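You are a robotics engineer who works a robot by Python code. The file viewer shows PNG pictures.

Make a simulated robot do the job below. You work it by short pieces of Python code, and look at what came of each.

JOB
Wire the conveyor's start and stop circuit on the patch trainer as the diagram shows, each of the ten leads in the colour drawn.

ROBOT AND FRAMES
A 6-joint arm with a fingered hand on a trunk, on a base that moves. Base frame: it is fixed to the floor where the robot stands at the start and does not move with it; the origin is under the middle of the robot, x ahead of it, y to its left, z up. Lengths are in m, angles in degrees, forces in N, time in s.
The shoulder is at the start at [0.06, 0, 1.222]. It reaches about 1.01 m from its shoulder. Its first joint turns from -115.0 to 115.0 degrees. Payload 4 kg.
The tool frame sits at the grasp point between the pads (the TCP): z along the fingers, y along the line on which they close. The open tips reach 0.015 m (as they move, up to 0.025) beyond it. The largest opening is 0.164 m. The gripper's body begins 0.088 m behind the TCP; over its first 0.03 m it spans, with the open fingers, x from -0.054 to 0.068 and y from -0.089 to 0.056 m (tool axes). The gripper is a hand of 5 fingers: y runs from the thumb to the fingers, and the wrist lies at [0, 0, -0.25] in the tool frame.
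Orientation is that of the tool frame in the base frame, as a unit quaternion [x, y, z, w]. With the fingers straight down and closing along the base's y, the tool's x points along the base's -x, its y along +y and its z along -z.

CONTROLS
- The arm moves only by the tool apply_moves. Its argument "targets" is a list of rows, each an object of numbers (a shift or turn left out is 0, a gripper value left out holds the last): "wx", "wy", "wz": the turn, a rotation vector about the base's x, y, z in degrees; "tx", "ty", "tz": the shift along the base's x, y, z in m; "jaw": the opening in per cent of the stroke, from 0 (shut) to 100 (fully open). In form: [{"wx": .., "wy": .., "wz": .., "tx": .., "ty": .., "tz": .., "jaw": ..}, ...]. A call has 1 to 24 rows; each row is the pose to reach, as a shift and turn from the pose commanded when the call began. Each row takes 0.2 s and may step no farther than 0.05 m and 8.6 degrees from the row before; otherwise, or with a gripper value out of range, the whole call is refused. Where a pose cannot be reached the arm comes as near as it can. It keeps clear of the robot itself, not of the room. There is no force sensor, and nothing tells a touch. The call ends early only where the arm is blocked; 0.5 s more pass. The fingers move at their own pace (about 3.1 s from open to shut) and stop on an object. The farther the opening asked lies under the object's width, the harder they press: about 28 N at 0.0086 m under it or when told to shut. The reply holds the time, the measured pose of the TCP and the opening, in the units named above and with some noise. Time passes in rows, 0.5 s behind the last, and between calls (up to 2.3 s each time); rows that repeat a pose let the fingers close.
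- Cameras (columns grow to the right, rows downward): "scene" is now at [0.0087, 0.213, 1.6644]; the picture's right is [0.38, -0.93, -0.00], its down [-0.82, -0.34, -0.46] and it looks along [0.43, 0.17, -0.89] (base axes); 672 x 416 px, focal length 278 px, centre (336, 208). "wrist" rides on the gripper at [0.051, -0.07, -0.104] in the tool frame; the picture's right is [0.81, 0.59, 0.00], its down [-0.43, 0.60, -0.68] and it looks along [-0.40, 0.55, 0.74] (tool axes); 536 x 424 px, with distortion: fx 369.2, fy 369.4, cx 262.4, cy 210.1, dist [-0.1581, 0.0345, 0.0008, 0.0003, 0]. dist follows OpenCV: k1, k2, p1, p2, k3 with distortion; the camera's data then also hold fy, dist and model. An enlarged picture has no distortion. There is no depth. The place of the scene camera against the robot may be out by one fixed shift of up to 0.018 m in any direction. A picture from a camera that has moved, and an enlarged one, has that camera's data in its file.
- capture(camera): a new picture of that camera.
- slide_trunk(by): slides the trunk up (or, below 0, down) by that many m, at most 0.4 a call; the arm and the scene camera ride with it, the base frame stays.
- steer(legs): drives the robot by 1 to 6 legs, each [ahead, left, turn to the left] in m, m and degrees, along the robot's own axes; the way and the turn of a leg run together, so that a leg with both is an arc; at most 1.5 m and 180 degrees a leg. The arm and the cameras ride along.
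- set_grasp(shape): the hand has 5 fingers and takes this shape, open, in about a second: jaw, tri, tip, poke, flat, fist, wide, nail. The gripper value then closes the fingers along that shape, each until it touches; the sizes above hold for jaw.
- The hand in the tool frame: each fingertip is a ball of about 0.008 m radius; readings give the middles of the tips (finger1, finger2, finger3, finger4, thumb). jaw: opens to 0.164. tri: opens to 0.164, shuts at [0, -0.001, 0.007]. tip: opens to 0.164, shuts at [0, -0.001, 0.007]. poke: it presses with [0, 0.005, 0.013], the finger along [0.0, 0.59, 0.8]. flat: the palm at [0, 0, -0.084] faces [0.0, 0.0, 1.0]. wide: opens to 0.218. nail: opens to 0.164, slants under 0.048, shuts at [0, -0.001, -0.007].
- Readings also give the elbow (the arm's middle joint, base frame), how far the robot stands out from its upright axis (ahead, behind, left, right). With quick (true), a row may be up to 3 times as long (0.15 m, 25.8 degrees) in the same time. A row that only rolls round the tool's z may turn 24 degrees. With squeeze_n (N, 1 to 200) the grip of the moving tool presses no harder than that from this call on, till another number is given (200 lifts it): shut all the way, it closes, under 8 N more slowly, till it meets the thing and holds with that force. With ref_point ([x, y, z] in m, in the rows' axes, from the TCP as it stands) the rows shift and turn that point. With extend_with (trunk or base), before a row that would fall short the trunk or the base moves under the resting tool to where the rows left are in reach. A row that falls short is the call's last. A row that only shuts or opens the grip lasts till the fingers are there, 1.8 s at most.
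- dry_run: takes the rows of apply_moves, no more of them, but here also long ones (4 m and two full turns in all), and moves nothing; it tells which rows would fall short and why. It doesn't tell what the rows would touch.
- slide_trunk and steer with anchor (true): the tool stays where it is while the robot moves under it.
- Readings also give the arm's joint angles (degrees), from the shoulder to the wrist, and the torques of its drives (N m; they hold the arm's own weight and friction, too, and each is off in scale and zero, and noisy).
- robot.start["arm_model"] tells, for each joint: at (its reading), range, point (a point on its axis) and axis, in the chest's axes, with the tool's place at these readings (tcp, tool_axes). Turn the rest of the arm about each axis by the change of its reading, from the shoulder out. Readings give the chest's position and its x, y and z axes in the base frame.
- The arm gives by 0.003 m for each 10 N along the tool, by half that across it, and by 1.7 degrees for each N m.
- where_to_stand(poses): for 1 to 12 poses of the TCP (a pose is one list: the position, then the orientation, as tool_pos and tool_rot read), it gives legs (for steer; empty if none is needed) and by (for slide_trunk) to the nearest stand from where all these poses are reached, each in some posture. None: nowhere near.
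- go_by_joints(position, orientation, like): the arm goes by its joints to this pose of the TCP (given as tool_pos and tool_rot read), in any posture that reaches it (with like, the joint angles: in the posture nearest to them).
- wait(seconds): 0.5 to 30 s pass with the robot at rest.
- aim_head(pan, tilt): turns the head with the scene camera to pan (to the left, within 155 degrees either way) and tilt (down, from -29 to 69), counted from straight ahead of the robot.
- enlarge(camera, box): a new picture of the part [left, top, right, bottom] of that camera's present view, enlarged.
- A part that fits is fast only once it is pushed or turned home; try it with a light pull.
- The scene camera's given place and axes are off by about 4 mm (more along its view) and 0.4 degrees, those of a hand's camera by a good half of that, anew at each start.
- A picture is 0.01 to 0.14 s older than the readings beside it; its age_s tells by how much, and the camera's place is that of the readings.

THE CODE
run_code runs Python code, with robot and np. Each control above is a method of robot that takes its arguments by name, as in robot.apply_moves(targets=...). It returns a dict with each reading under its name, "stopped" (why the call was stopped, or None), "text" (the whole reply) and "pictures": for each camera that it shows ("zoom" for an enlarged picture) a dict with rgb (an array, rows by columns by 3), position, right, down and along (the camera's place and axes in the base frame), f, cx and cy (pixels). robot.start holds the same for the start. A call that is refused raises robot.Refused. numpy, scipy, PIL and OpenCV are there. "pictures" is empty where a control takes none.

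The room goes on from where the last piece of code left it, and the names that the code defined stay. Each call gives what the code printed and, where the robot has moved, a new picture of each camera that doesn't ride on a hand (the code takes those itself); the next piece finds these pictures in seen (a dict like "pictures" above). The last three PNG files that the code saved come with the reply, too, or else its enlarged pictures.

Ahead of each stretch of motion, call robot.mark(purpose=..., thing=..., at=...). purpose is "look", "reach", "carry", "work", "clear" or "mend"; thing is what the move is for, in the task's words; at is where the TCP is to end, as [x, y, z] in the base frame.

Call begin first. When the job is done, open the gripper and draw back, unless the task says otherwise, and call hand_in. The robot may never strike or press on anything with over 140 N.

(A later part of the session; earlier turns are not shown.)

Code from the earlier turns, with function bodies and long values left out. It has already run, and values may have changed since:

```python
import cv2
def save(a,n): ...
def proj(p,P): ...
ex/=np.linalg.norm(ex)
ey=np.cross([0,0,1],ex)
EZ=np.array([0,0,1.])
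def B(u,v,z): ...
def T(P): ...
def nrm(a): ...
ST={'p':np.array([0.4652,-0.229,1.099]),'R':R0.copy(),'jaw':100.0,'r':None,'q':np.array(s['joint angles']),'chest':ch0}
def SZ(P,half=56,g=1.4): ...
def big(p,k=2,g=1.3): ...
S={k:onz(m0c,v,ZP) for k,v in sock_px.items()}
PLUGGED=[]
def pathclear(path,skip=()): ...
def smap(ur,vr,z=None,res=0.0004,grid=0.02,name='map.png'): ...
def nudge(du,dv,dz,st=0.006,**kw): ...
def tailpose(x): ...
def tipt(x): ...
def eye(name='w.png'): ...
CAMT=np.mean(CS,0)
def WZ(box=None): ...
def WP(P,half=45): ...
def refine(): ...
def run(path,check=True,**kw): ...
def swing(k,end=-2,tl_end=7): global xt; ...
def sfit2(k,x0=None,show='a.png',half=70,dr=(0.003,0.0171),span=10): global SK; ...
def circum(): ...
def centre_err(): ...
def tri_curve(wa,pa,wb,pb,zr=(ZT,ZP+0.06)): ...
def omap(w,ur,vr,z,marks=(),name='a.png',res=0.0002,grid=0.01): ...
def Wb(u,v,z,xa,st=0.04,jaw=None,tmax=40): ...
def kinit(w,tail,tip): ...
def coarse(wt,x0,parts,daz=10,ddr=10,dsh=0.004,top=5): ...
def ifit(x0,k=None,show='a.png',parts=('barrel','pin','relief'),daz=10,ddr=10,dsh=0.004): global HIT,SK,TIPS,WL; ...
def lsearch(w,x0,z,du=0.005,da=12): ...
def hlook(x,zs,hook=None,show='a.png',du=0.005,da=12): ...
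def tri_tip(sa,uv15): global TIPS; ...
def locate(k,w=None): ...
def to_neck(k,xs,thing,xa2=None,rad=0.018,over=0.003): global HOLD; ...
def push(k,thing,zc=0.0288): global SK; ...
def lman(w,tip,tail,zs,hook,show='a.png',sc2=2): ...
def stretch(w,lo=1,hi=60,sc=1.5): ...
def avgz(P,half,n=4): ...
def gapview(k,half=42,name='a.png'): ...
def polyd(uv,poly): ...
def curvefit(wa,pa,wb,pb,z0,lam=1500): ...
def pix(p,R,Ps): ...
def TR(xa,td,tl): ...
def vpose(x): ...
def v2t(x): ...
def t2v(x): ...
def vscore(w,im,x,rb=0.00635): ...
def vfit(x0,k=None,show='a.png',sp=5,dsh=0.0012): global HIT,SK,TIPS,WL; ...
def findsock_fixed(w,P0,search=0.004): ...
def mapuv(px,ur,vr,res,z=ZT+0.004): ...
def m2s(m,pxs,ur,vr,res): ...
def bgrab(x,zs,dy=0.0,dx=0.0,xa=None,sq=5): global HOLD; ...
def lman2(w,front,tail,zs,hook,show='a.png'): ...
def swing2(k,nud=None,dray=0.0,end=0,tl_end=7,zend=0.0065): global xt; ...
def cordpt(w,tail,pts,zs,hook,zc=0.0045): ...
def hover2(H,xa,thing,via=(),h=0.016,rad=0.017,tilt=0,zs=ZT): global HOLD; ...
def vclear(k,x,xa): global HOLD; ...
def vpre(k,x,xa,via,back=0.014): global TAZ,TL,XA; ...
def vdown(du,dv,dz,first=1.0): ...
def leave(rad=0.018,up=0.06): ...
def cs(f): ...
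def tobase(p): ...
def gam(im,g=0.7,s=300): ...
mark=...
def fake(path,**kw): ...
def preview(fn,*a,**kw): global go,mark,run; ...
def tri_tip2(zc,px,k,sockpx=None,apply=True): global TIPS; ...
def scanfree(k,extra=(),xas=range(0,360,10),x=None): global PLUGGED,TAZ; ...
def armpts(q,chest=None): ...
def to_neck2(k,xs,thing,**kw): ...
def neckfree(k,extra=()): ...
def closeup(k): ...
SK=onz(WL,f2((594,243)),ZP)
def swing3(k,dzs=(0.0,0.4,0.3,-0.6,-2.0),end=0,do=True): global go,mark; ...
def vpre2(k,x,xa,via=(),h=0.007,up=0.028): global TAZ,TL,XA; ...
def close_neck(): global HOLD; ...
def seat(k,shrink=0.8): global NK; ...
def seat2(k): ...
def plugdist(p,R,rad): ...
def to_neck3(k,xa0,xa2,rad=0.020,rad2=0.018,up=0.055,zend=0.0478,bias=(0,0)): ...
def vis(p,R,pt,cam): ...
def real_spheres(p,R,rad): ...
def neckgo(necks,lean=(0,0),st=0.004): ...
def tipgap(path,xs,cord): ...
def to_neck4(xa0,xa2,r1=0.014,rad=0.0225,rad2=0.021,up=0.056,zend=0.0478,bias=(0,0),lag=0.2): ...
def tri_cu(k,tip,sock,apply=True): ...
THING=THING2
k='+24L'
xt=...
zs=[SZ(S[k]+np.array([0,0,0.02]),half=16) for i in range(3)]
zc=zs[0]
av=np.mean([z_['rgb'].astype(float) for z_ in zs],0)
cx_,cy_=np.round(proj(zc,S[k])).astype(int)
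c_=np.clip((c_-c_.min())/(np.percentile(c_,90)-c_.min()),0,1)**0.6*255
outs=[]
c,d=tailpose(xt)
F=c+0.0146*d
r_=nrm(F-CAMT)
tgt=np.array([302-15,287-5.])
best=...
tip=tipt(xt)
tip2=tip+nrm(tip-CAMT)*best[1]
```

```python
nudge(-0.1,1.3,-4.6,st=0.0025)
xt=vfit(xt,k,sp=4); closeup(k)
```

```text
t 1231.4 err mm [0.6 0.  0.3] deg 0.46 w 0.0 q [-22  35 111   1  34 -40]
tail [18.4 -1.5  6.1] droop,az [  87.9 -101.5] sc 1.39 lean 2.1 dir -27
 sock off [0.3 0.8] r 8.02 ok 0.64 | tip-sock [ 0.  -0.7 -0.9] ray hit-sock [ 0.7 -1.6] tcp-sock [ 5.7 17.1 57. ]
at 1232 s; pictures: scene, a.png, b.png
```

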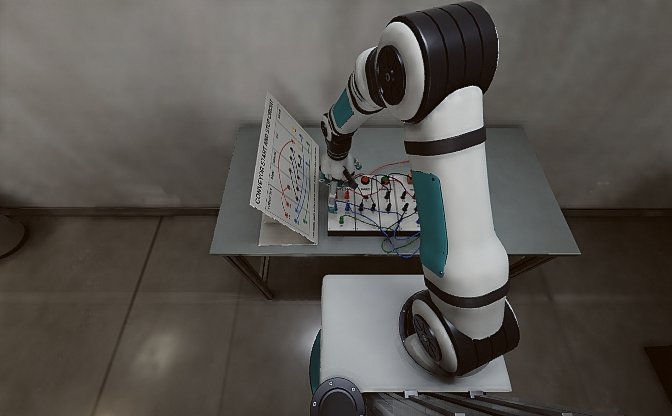

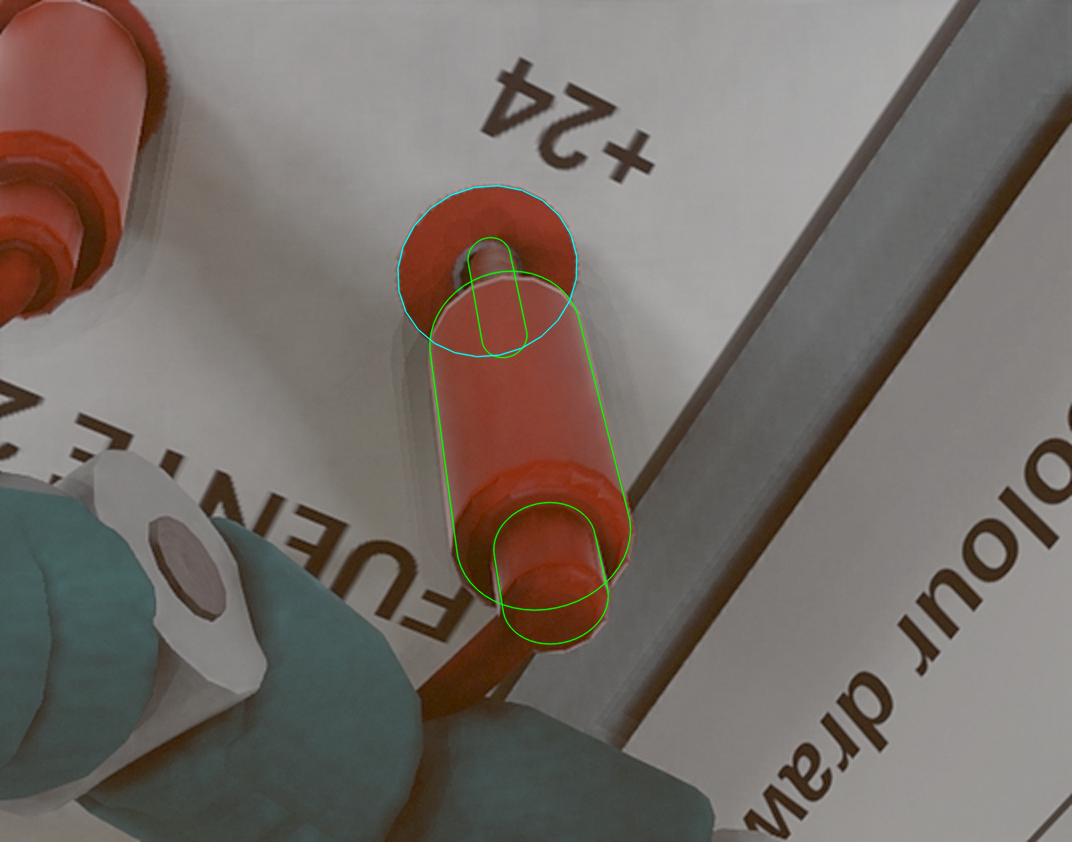

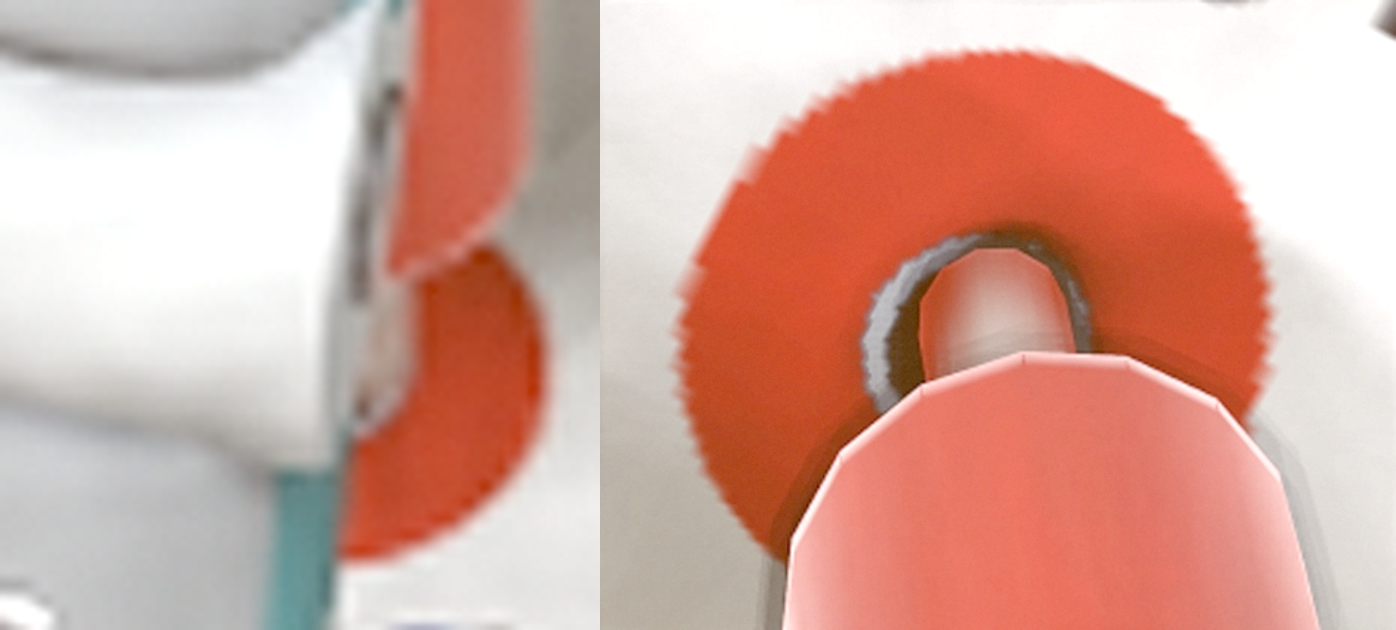

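```python
xt=vfit(xt,k,sp=4,show=None); closeup(k)
```

```text
tail [18.4 -1.5  6.1] droop,az [  87.9 -100.2] sc 1.39 lean 2.2 dir -28
 sock off [0.3 0.8] r 8.02 ok 0.64 | tip-sock [-0.  -0.7 -0.9] ray hit-sock [ 0.7 -1.6] tcp-sock [ 5.7 17.1 57. ]
at 1232 s; pictures: b.png
```

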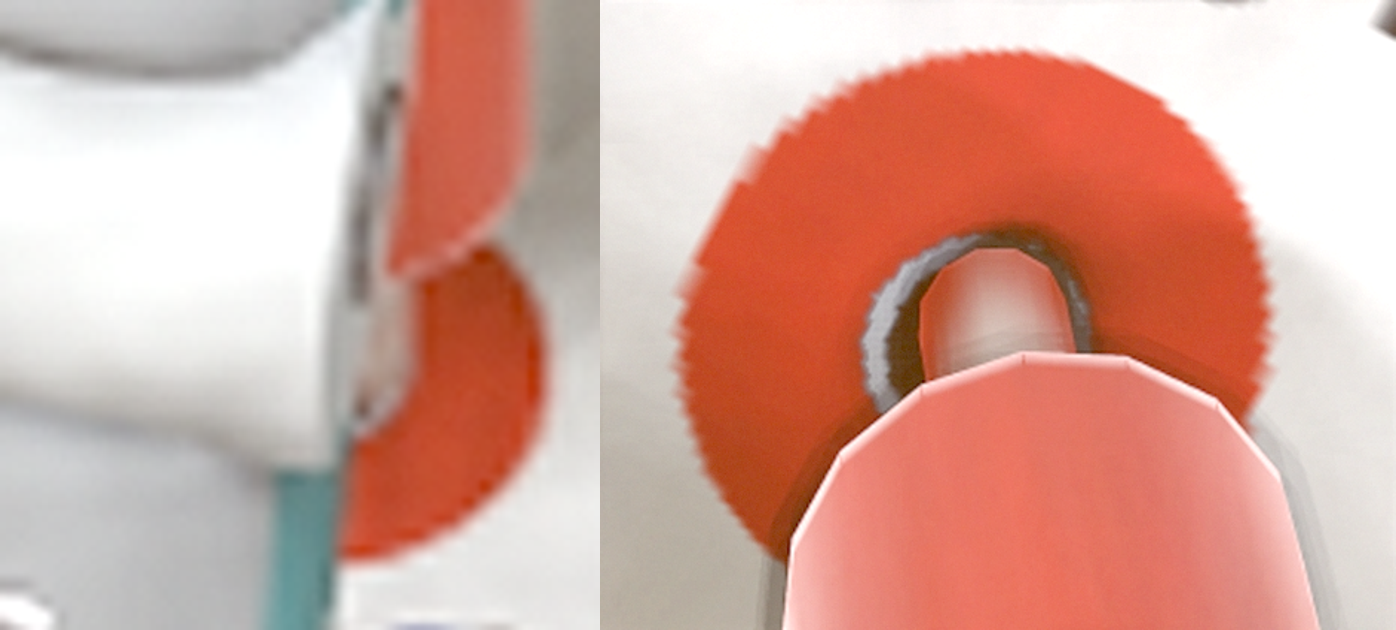

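```python
nudge(-0.9,1.7,-0.2,st=0.001)
xt=vfit(xt,k,sp=4,show=None); closeup(k)
```

```text
t 1232.2 err mm [-0.6 -0.4  1.7] deg 0.52 w 0.0 q [-22  35 110   1  34 -40]
tail [18.7 -2.4  4.8] droop,az [ 88.2 175.1] sc 1.38 lean 1.3 dir 66
 sock off [-1.1  0.1] r 8.04 ok 0.72 | tip-sock [-1.4  2.5  1.6] ray hit-sock [-1.4  2.6] tcp-sock [ 4.9 19.1 58.2]
at 1236 s; pictures: scene, b.png
```

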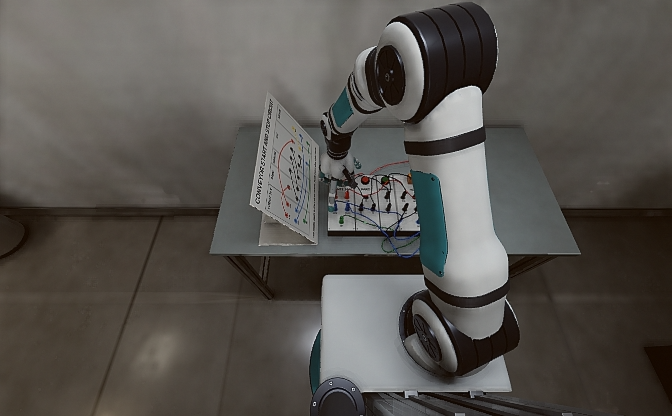

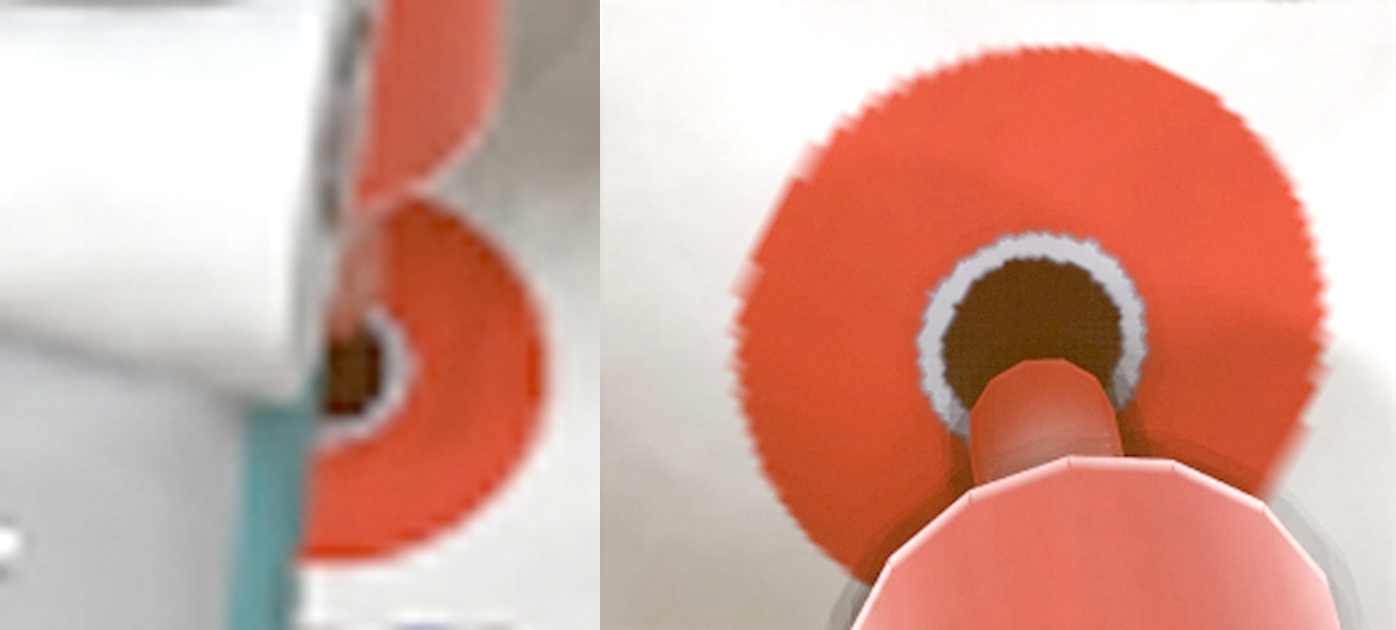

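```python
xt=vfit(xt,k,sp=4,show=None); closeup(k); xt=vfit(xt,k,sp=4,show=None)
```

```text
tail [18.6 -2.   5.4] droop,az [  88.7 -152.9] sc 1.38 lean 0.9 dir 19
 sock off [-1.1  0.1] r 8.04 ok 0.71 | tip-sock [-1.4  2.   0.9] ray hit-sock [-1.2  1.8] tcp-sock [ 4.9 19.1 58.2]
tail [18.6 -2.1  5.3] droop,az [  88.9 -152.4] sc 1.39 lean 0.8 dir 16
 sock off [-1.1  0.1] r 8.04 ok 0.71 | tip-sock [-1.4  1.9  1.1] ray hit-sock [-1.3  1.7] tcp-sock [ 4.9 19.1 58.2]
at 1236 s; pictures: b.png
```

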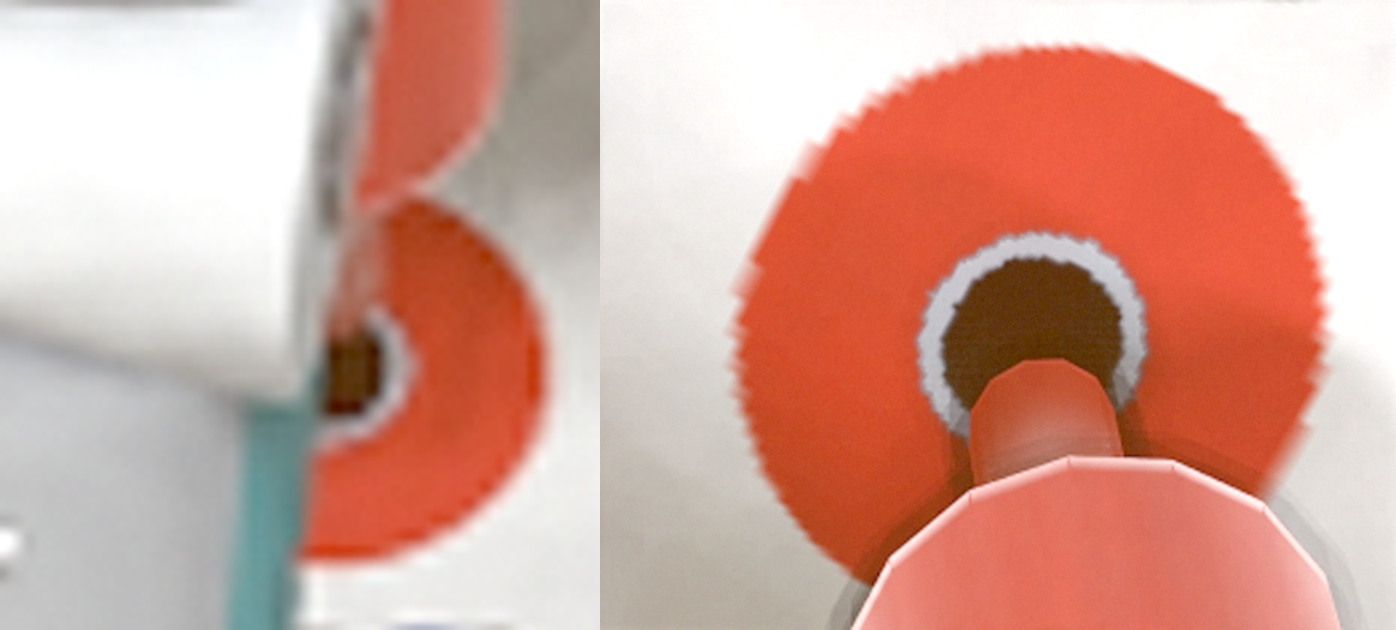

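```python
nudge(0.1,0,-6.0,st=0.002)
xt=vfit(xt,k,sp=4); closeup(k)
```

```text
t 1236.9 err mm [-0.5  0.6  1.5] deg 0.48 w 0.0 q [-22  36 110   1  34 -40]
tail [18.4 -1.6  6.2] droop,az [ 87.6 -80.2] sc 1.39 lean 2.6 dir -47
 sock off [-0.7  0.3] r 8.08 ok 0.65 | tip-sock [-1.   1.2 -6. ] ray hit-sock [ 1.1 -1.5] tcp-sock [ 4.7 19.9 52. ]
at 1237 s; pictures: scene, a.png, b.png
```

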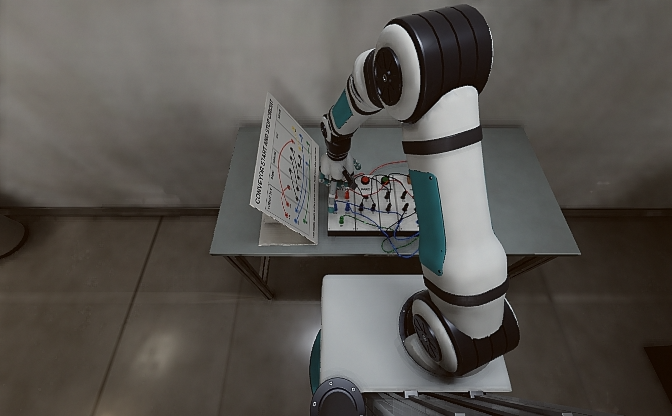

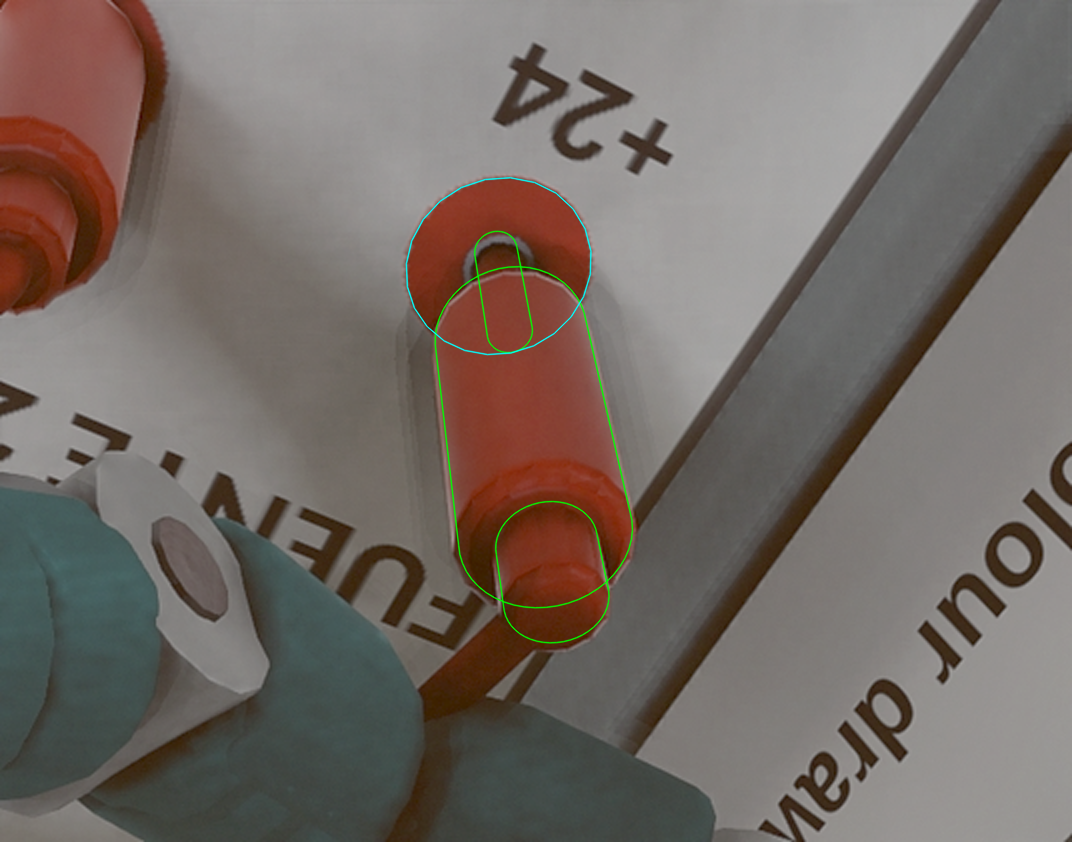

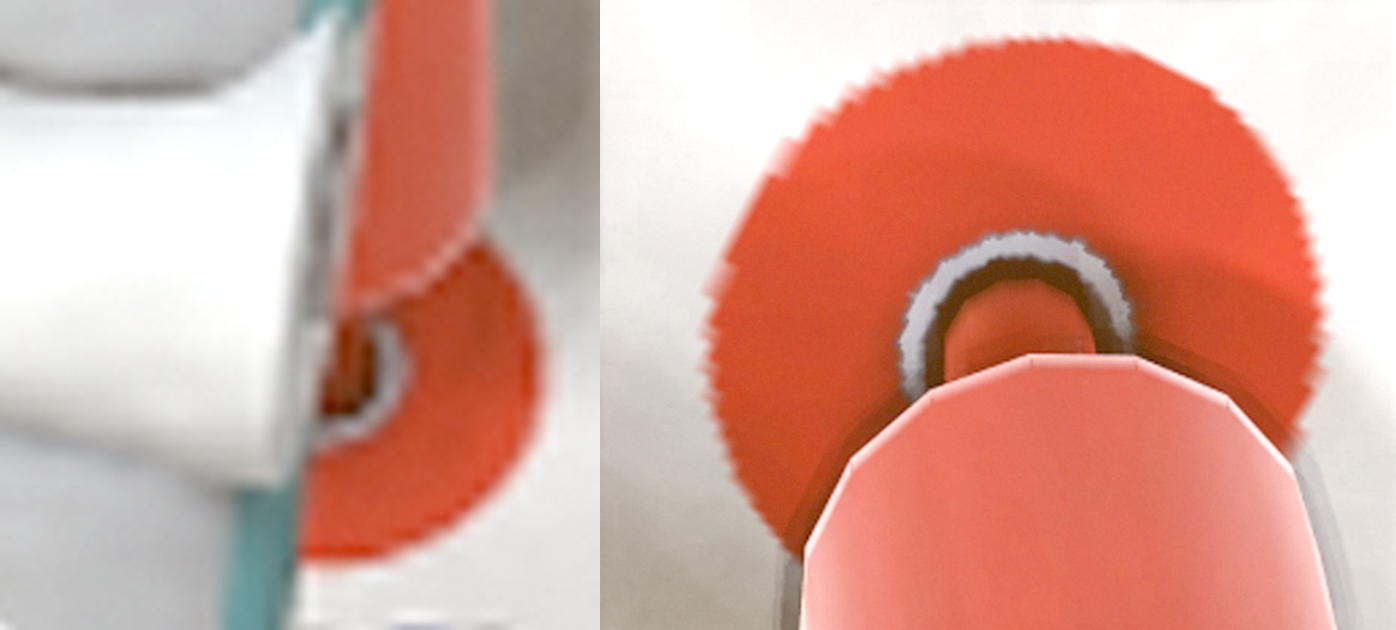

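```python
xs=sfit2(k,dr=(0.001,0.006),span=8); w=eye()
HOLD=False; off=ST['p']-ST['pm']
cord=np.array([[-1,1,50],[4.7,19.9,52],[22,50,50]],float)
for xa2 in (242,238,246):
    pth=to_neck4(242,xa2,r1=0.016,bias=(0.3,0.8),lag=0.1,rad=0.021,rad2=0.021,up=0.053)
    print(tipgap([(p_-off,R_,j_) for p_,R_,j_ in pth],xs,cord))
HOLD=True
```

```text
depth 1.2 lean [-0.2  0.3] sc 1.36 r 8.08 ok 0.67 | rear-sock [ 0.2 -0.2 44.8] tcp-sock [ 4.8 19.9 52. ] neck in tool [19.9 -5.5  3.7]
[[5.2, 19.3, 50.5], [4.8, 17.2, 51.5], [3.8, 12.9, 51.5], [2.8, 8.7, 50.9], [1.8, 4.4, 48.6], [0.8, 0.2, 46.3]] [((0.0083, 'plug +24R', 'tip270'), 2), ((0.0087, 'plug +24R', 'f270'), 3)] (np.float64(0.7997128660404798), np.float64(33.86013275710884))
[[ 9.6  6.   8.3  4.7 21.   3.4]
 [ 9.6 10.1  8.2  8.2 22.3  6.2]
 [ 8.  11.4  6.9  9.  19.1  6. ]
 [ 6.6 11.7  5.8  8.6 15.1  5. ]
 [ 5.8 12.3  5.5  9.3 11.1  4.9]
 [ 6.4 13.5  6.5 11.1  7.6  5.6]]
[[5.2, 19.3, 50.5], [4.8, 17.2, 51.5], [3.8, 12.9, 51.5], [2.8, 8.7, 50.9], [1.8, 4.4, 48.6], [0.8, 0.2, 46.3]] [((0.0085, 'plug +24R', 'tip270'), 2), ((0.009, 'plug +24R', 'f270'), 1)] (np.float64(1.1053374499508664), np.float64(33.86013275710884))
[[ 9.6  6.   8.3  4.7 21.   3.4]
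 [ 9.4 10.1  8.4  8.4 22.4  6.1]
 [ 7.7 11.3  7.2  9.2 19.3  5.7]
 [ 6.2 11.5  6.2  9.  15.3  4.6]
 [ 5.5 12.   5.8  9.5 11.3  4.2]
 [ 6.3 13.4  6.6 11.   7.6  4.8]]
[[5.2, 19.3, 50.5], [4.8, 17.2, 51.5], [3.8, 12.9, 51.5], [2.8, 8.7, 50.9], [1.8, 4.4, 48.6], [0.8, 0.2, 46.3]] [((0.0081, 'plug +24R', 'f270'), 2), ((0.0081, 'plug +24R', 'f270'), 4)] (np.float64(0.7997128660404798), np.float64(33.86013275710884))
[[ 9.6  6.   8.3  4.7 21.   3.4]
 [ 9.8 10.2  8.   8.1 22.2  6.4]
 [ 8.4 11.6  6.5  8.7 19.   6.3]
 [ 7.  11.9  5.4  8.3 14.9  5.5]
 [ 6.1 12.5  5.2  9.  11.   5.7]
 [ 6.4 13.5  6.4 11.1  7.6  6.4]]
at 1237 s; pictures: a.png, w.png
```

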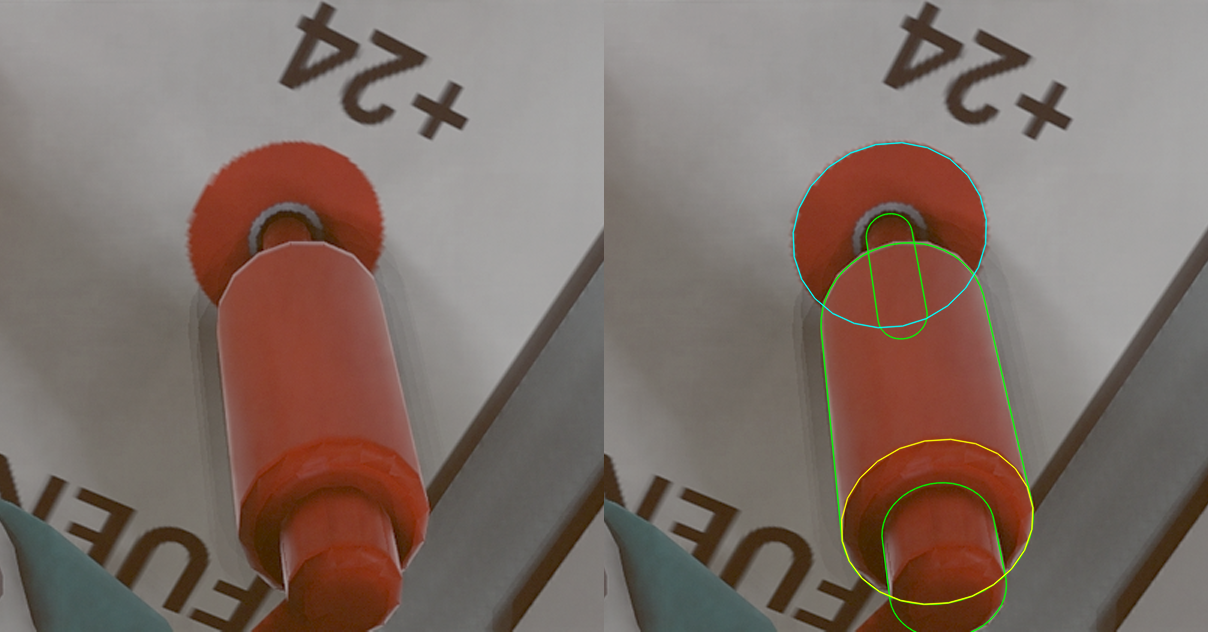

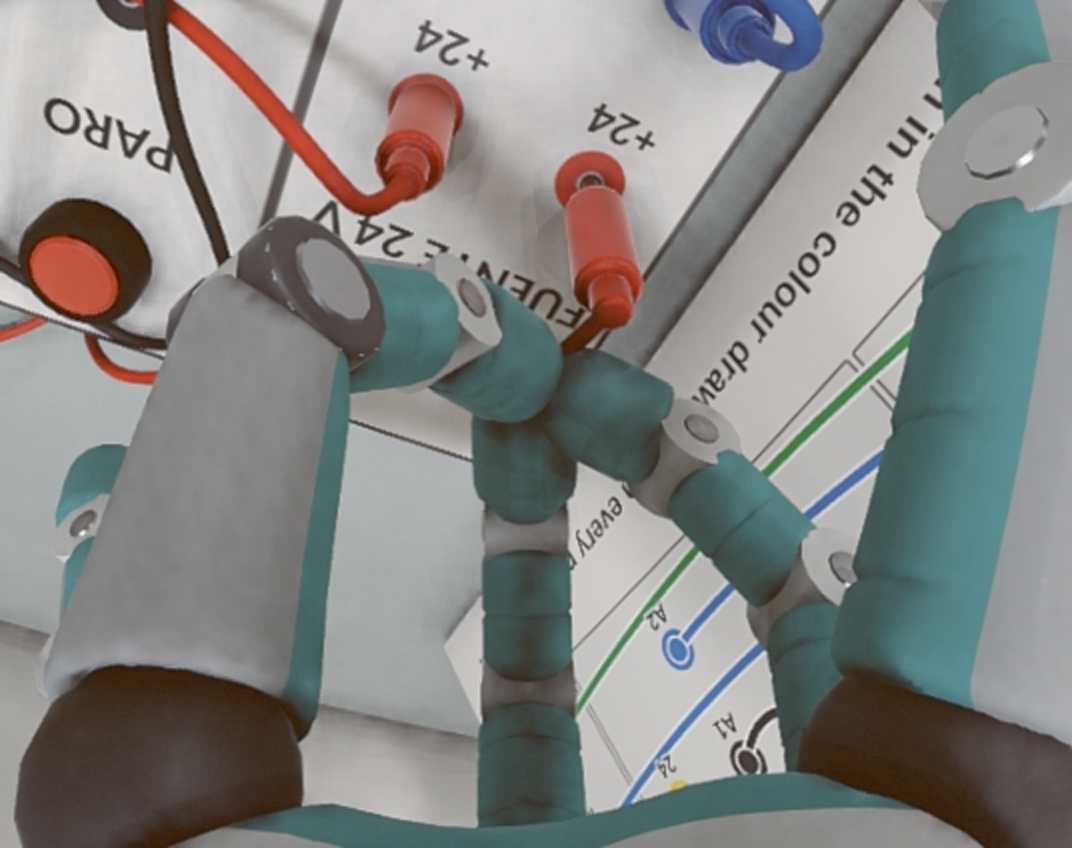

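```python
nudge(0,0,-4.0,st=0.002)
xs=sfit2(k,dr=(0.001,0.007),span=8)
```

```text
t 1237.8 err mm [-0.9  0.1  1.2] deg 0.46 w 0.0 q [-22  37 110   1  33 -40]
depth 1.4 lean [0.6 0.9] sc 1.39 r 8.05 ok 0.65 | rear-sock [-0.5 -0.8 44.6] tcp-sock [ 3.9 19.6 47.7] neck in tool [20.1 -5.7 -0.4]
at 1238 s; pictures: scene, a.png
```

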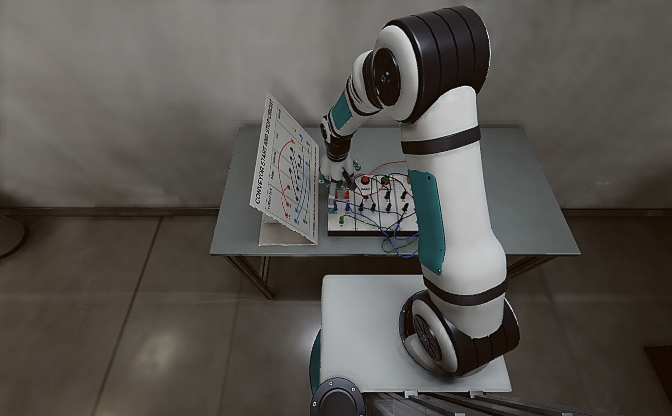

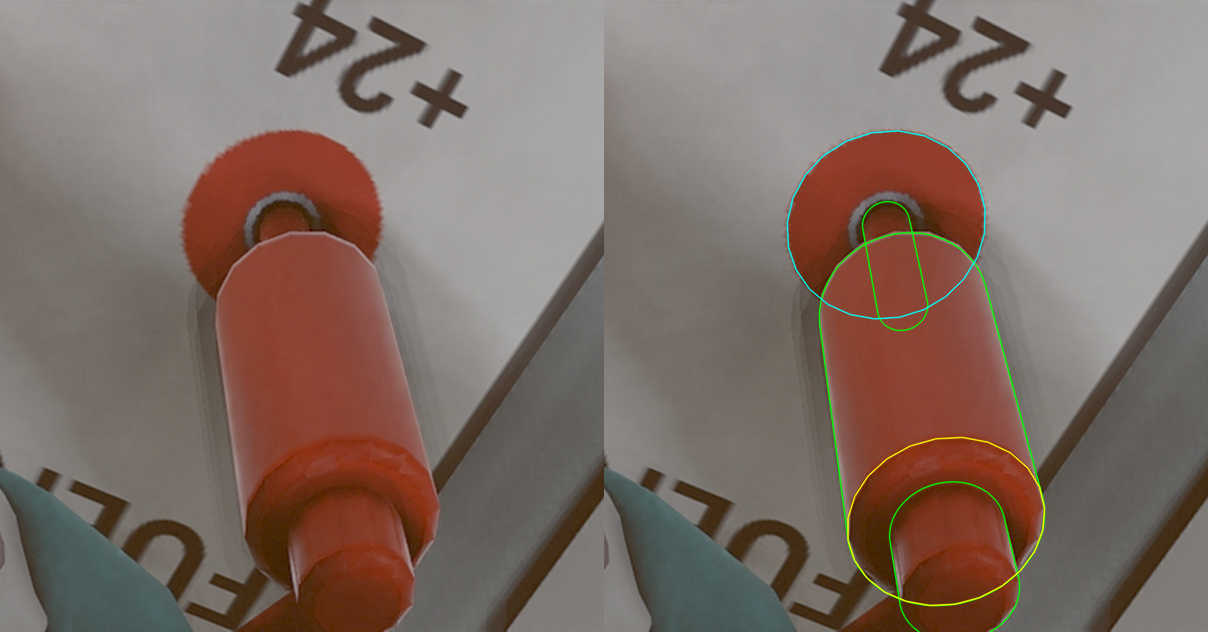

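```python
HOLD=False; off=ST['p']-ST['pm']
cord=np.array([[-0.5,-0.8,51],[3.9,19.6,48],[22,50,46]],float)
pth=to_neck4(242,243,r1=0.016,bias=(0.3,0.8),lag=0.1,rad=0.0215,rad2=0.021,up=0.052,zend=0.0483)
g=tipgap([(p_-off,R_,j_) for p_,R_,j_ in pth],xs,cord); print(g)
if g[1:].min()>2 and pathclear(pth)[0][0][0]>0.001:
    mark('reach',THING,pth[-1][0]); run(pth); XA=243
    xs=sfit2(k,dr=(0.001,0.006),span=14); w=eye()
```

```text
[[4.8, 19.5, 46.5], [4.4, 17.4, 49.5], [3.6, 13.2, 50.8], [2.8, 9.0, 50.4], [2.0, 4.8, 48.8], [1.2, 0.7, 47.1]] [((0.0072, 'plug +24R', 'f270'), 2), ((0.0076, 'plug +24R', 'f270'), 1)] (np.float64(0.8016472245722852), np.float64(33.85050008516504))
[[ 8.5  5.7  7.3  5.3 20.7  3.6]
 [ 9.3  9.7  7.9  9.  22.3  6.3]
 [ 8.5 11.3  7.  10.4 19.7  6.1]
 [ 7.3 11.5  5.8 10.4 15.8  4.8]
 [ 6.8 12.2  5.5 10.9 11.9  3.8]
 [ 6.7 12.5  5.7 11.5  7.8  3.9]]
t 1240.1 err mm [-0.4  0.6  0. ] deg 0.31 w 0.0264 q [-23  35 113   0  31 -40]
depth 2.3 lean [-1.9 -5.4] sc 1.24 r 8.10 ok 0.78 | rear-sock [ 1.5  4.4 43.4] tcp-sock [ 0.5  0.5 47.1] neck in tool [-4.3  1.   0. ]
at 1240 s; pictures: scene, a.png, w.png
```

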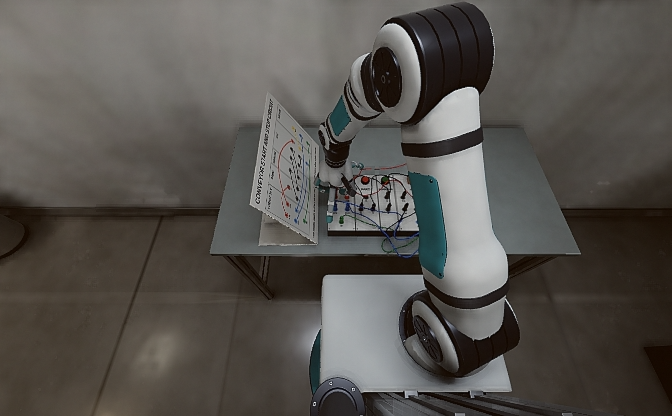

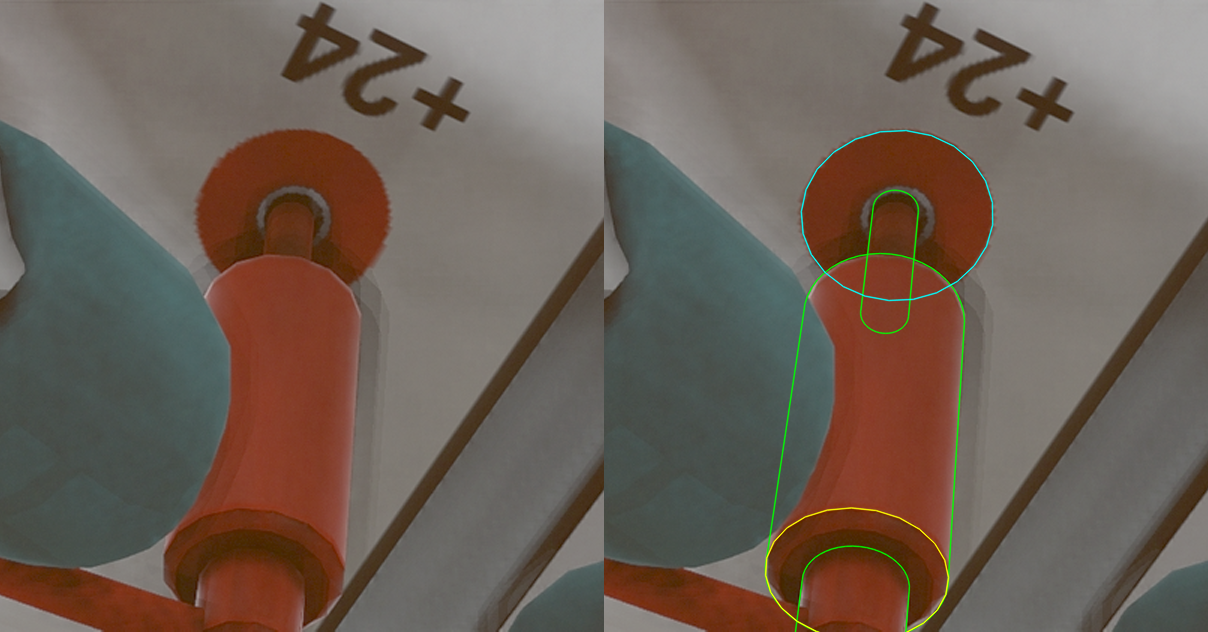

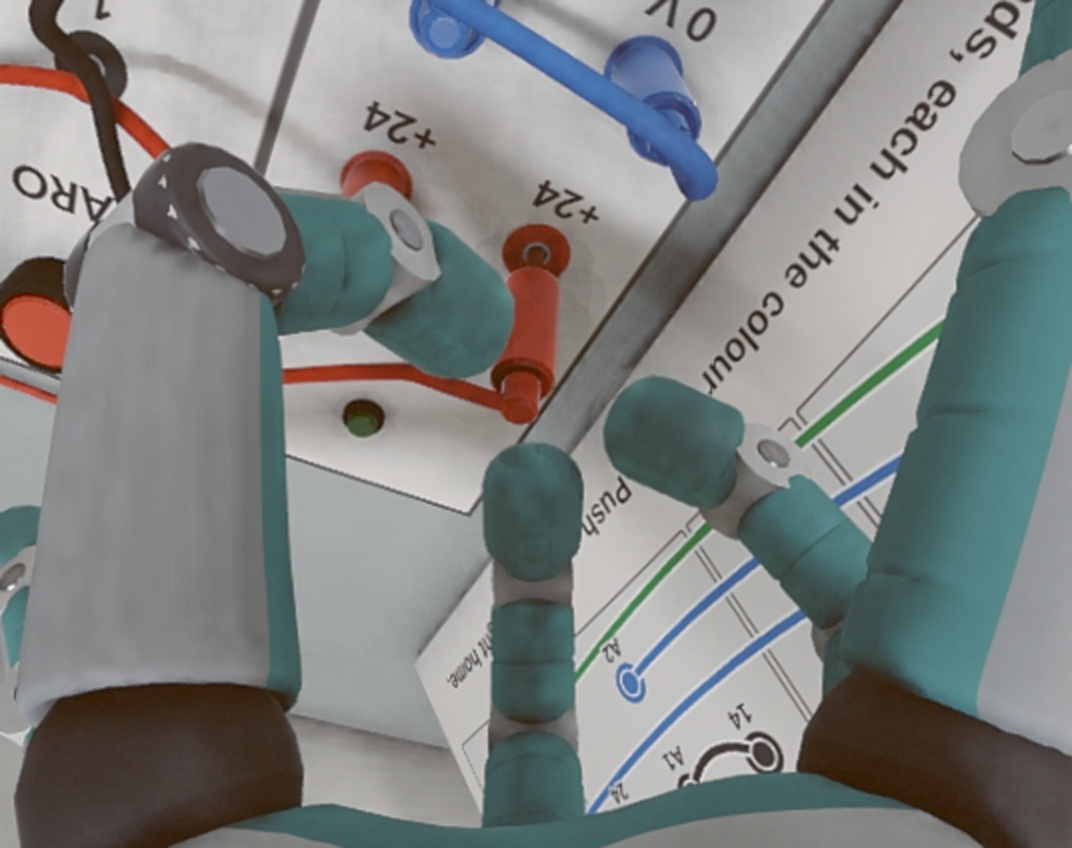

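```python
wA=WZ()
ok=seat(k,shrink=0.9); w=eye()
```

```text
t 1241.1 err mm [-0.5 -0.1  0.8] deg 0.30 w 0.0017 q [-23  36 113   0  31 -40]
cup [-0.9  1.1] r 10.1 z -6.5 off socket [0.6 4.6] height 47.2
cup [-0.9  1.1] r 10.1 z -6.5 off socket [1.4 5.5] height 47.2
t 1243.0 err mm [-1.4  1.   8.3] deg 0.40 w 0.0 q [-23  37 113   0  30 -40]
cup [-1.8  1. ] r 9.2 z -6.7 off socket [-0.3  1.9] height 35.1
[-1.   0.3  0. ] 0.008046256819404298 0.6944444444444444
at 1243 s; pictures: scene, a.png, w.png
```

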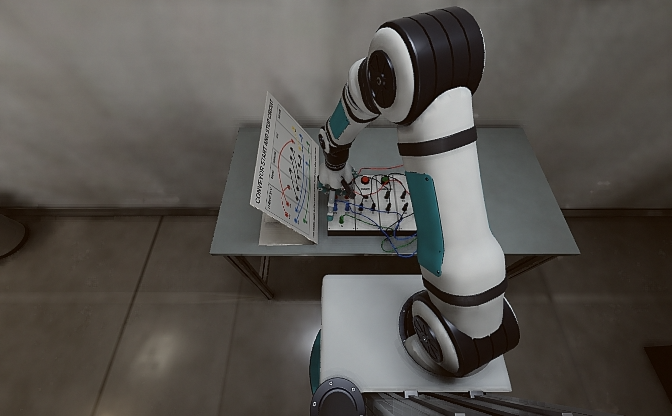

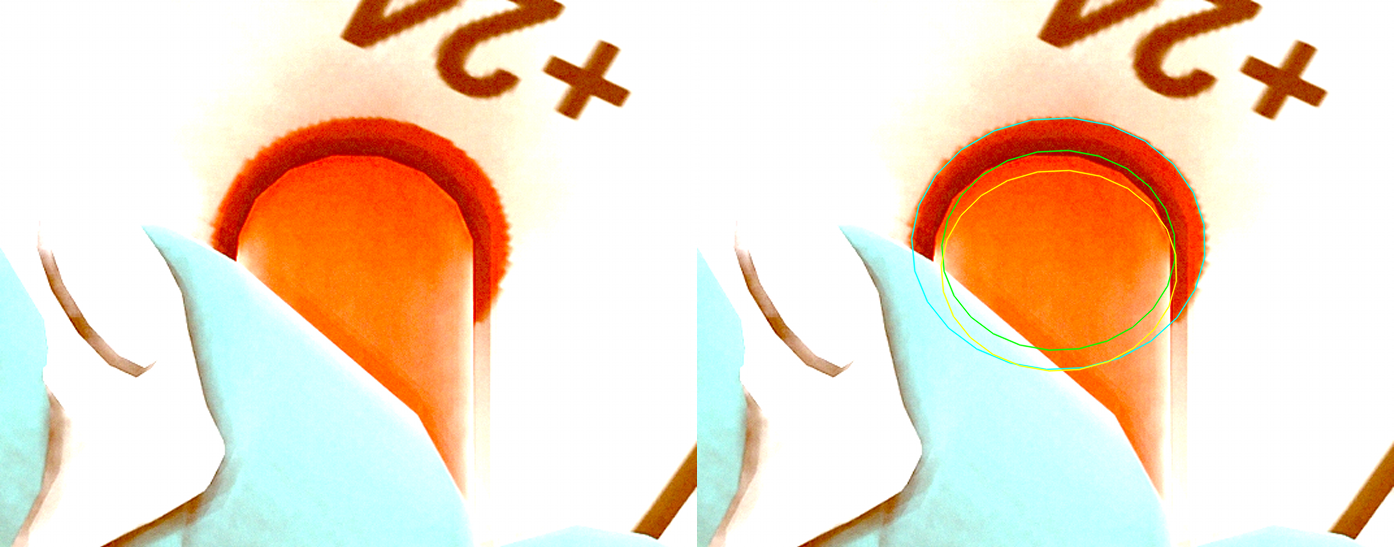

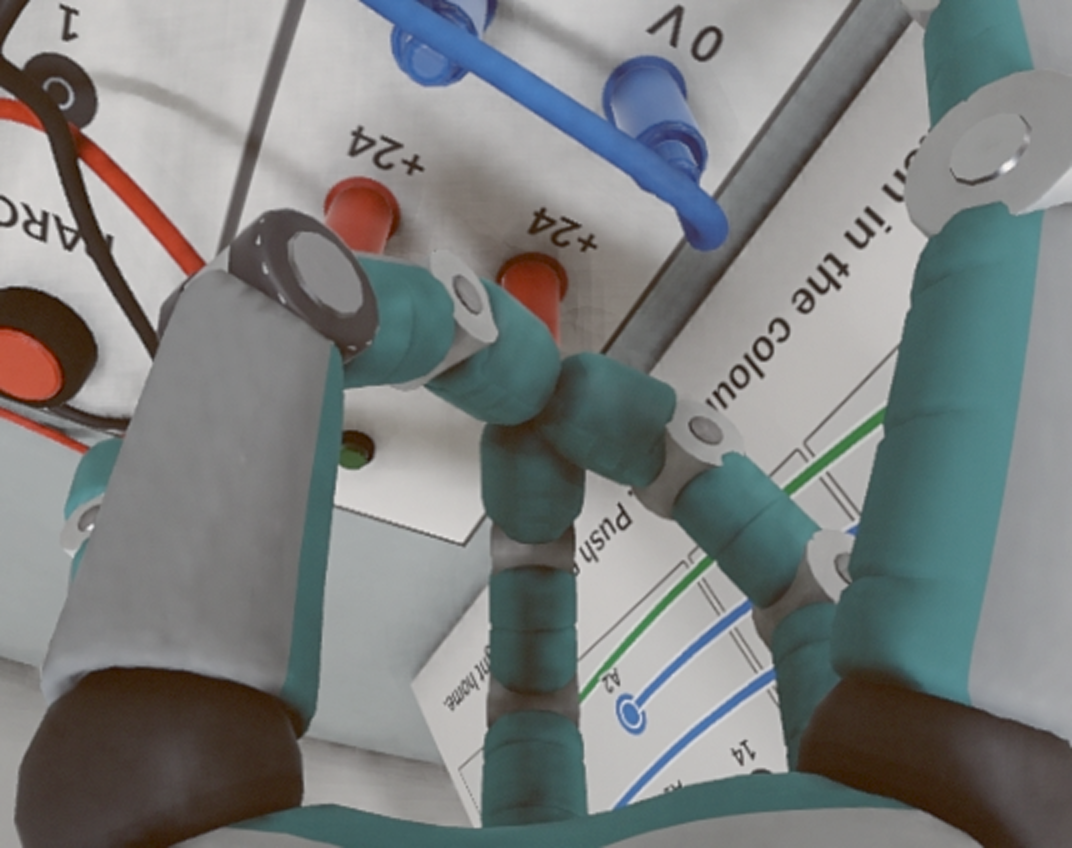

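```python
PLUGGED.append(k); wB=WZ()
m=smap((-0.05,0.40),(-0.05,0.30),res=0.0004)
sA=SZ(B(0.09,0.0,0.87),half=24); save(big(sA,1.6,1.6),'a.png')
zB=WZ([0,0,130,130]); save(big(zB,2,1.6),'b.png')
```

```text
at 1243 s; pictures: map.png, a.png, b.png
```

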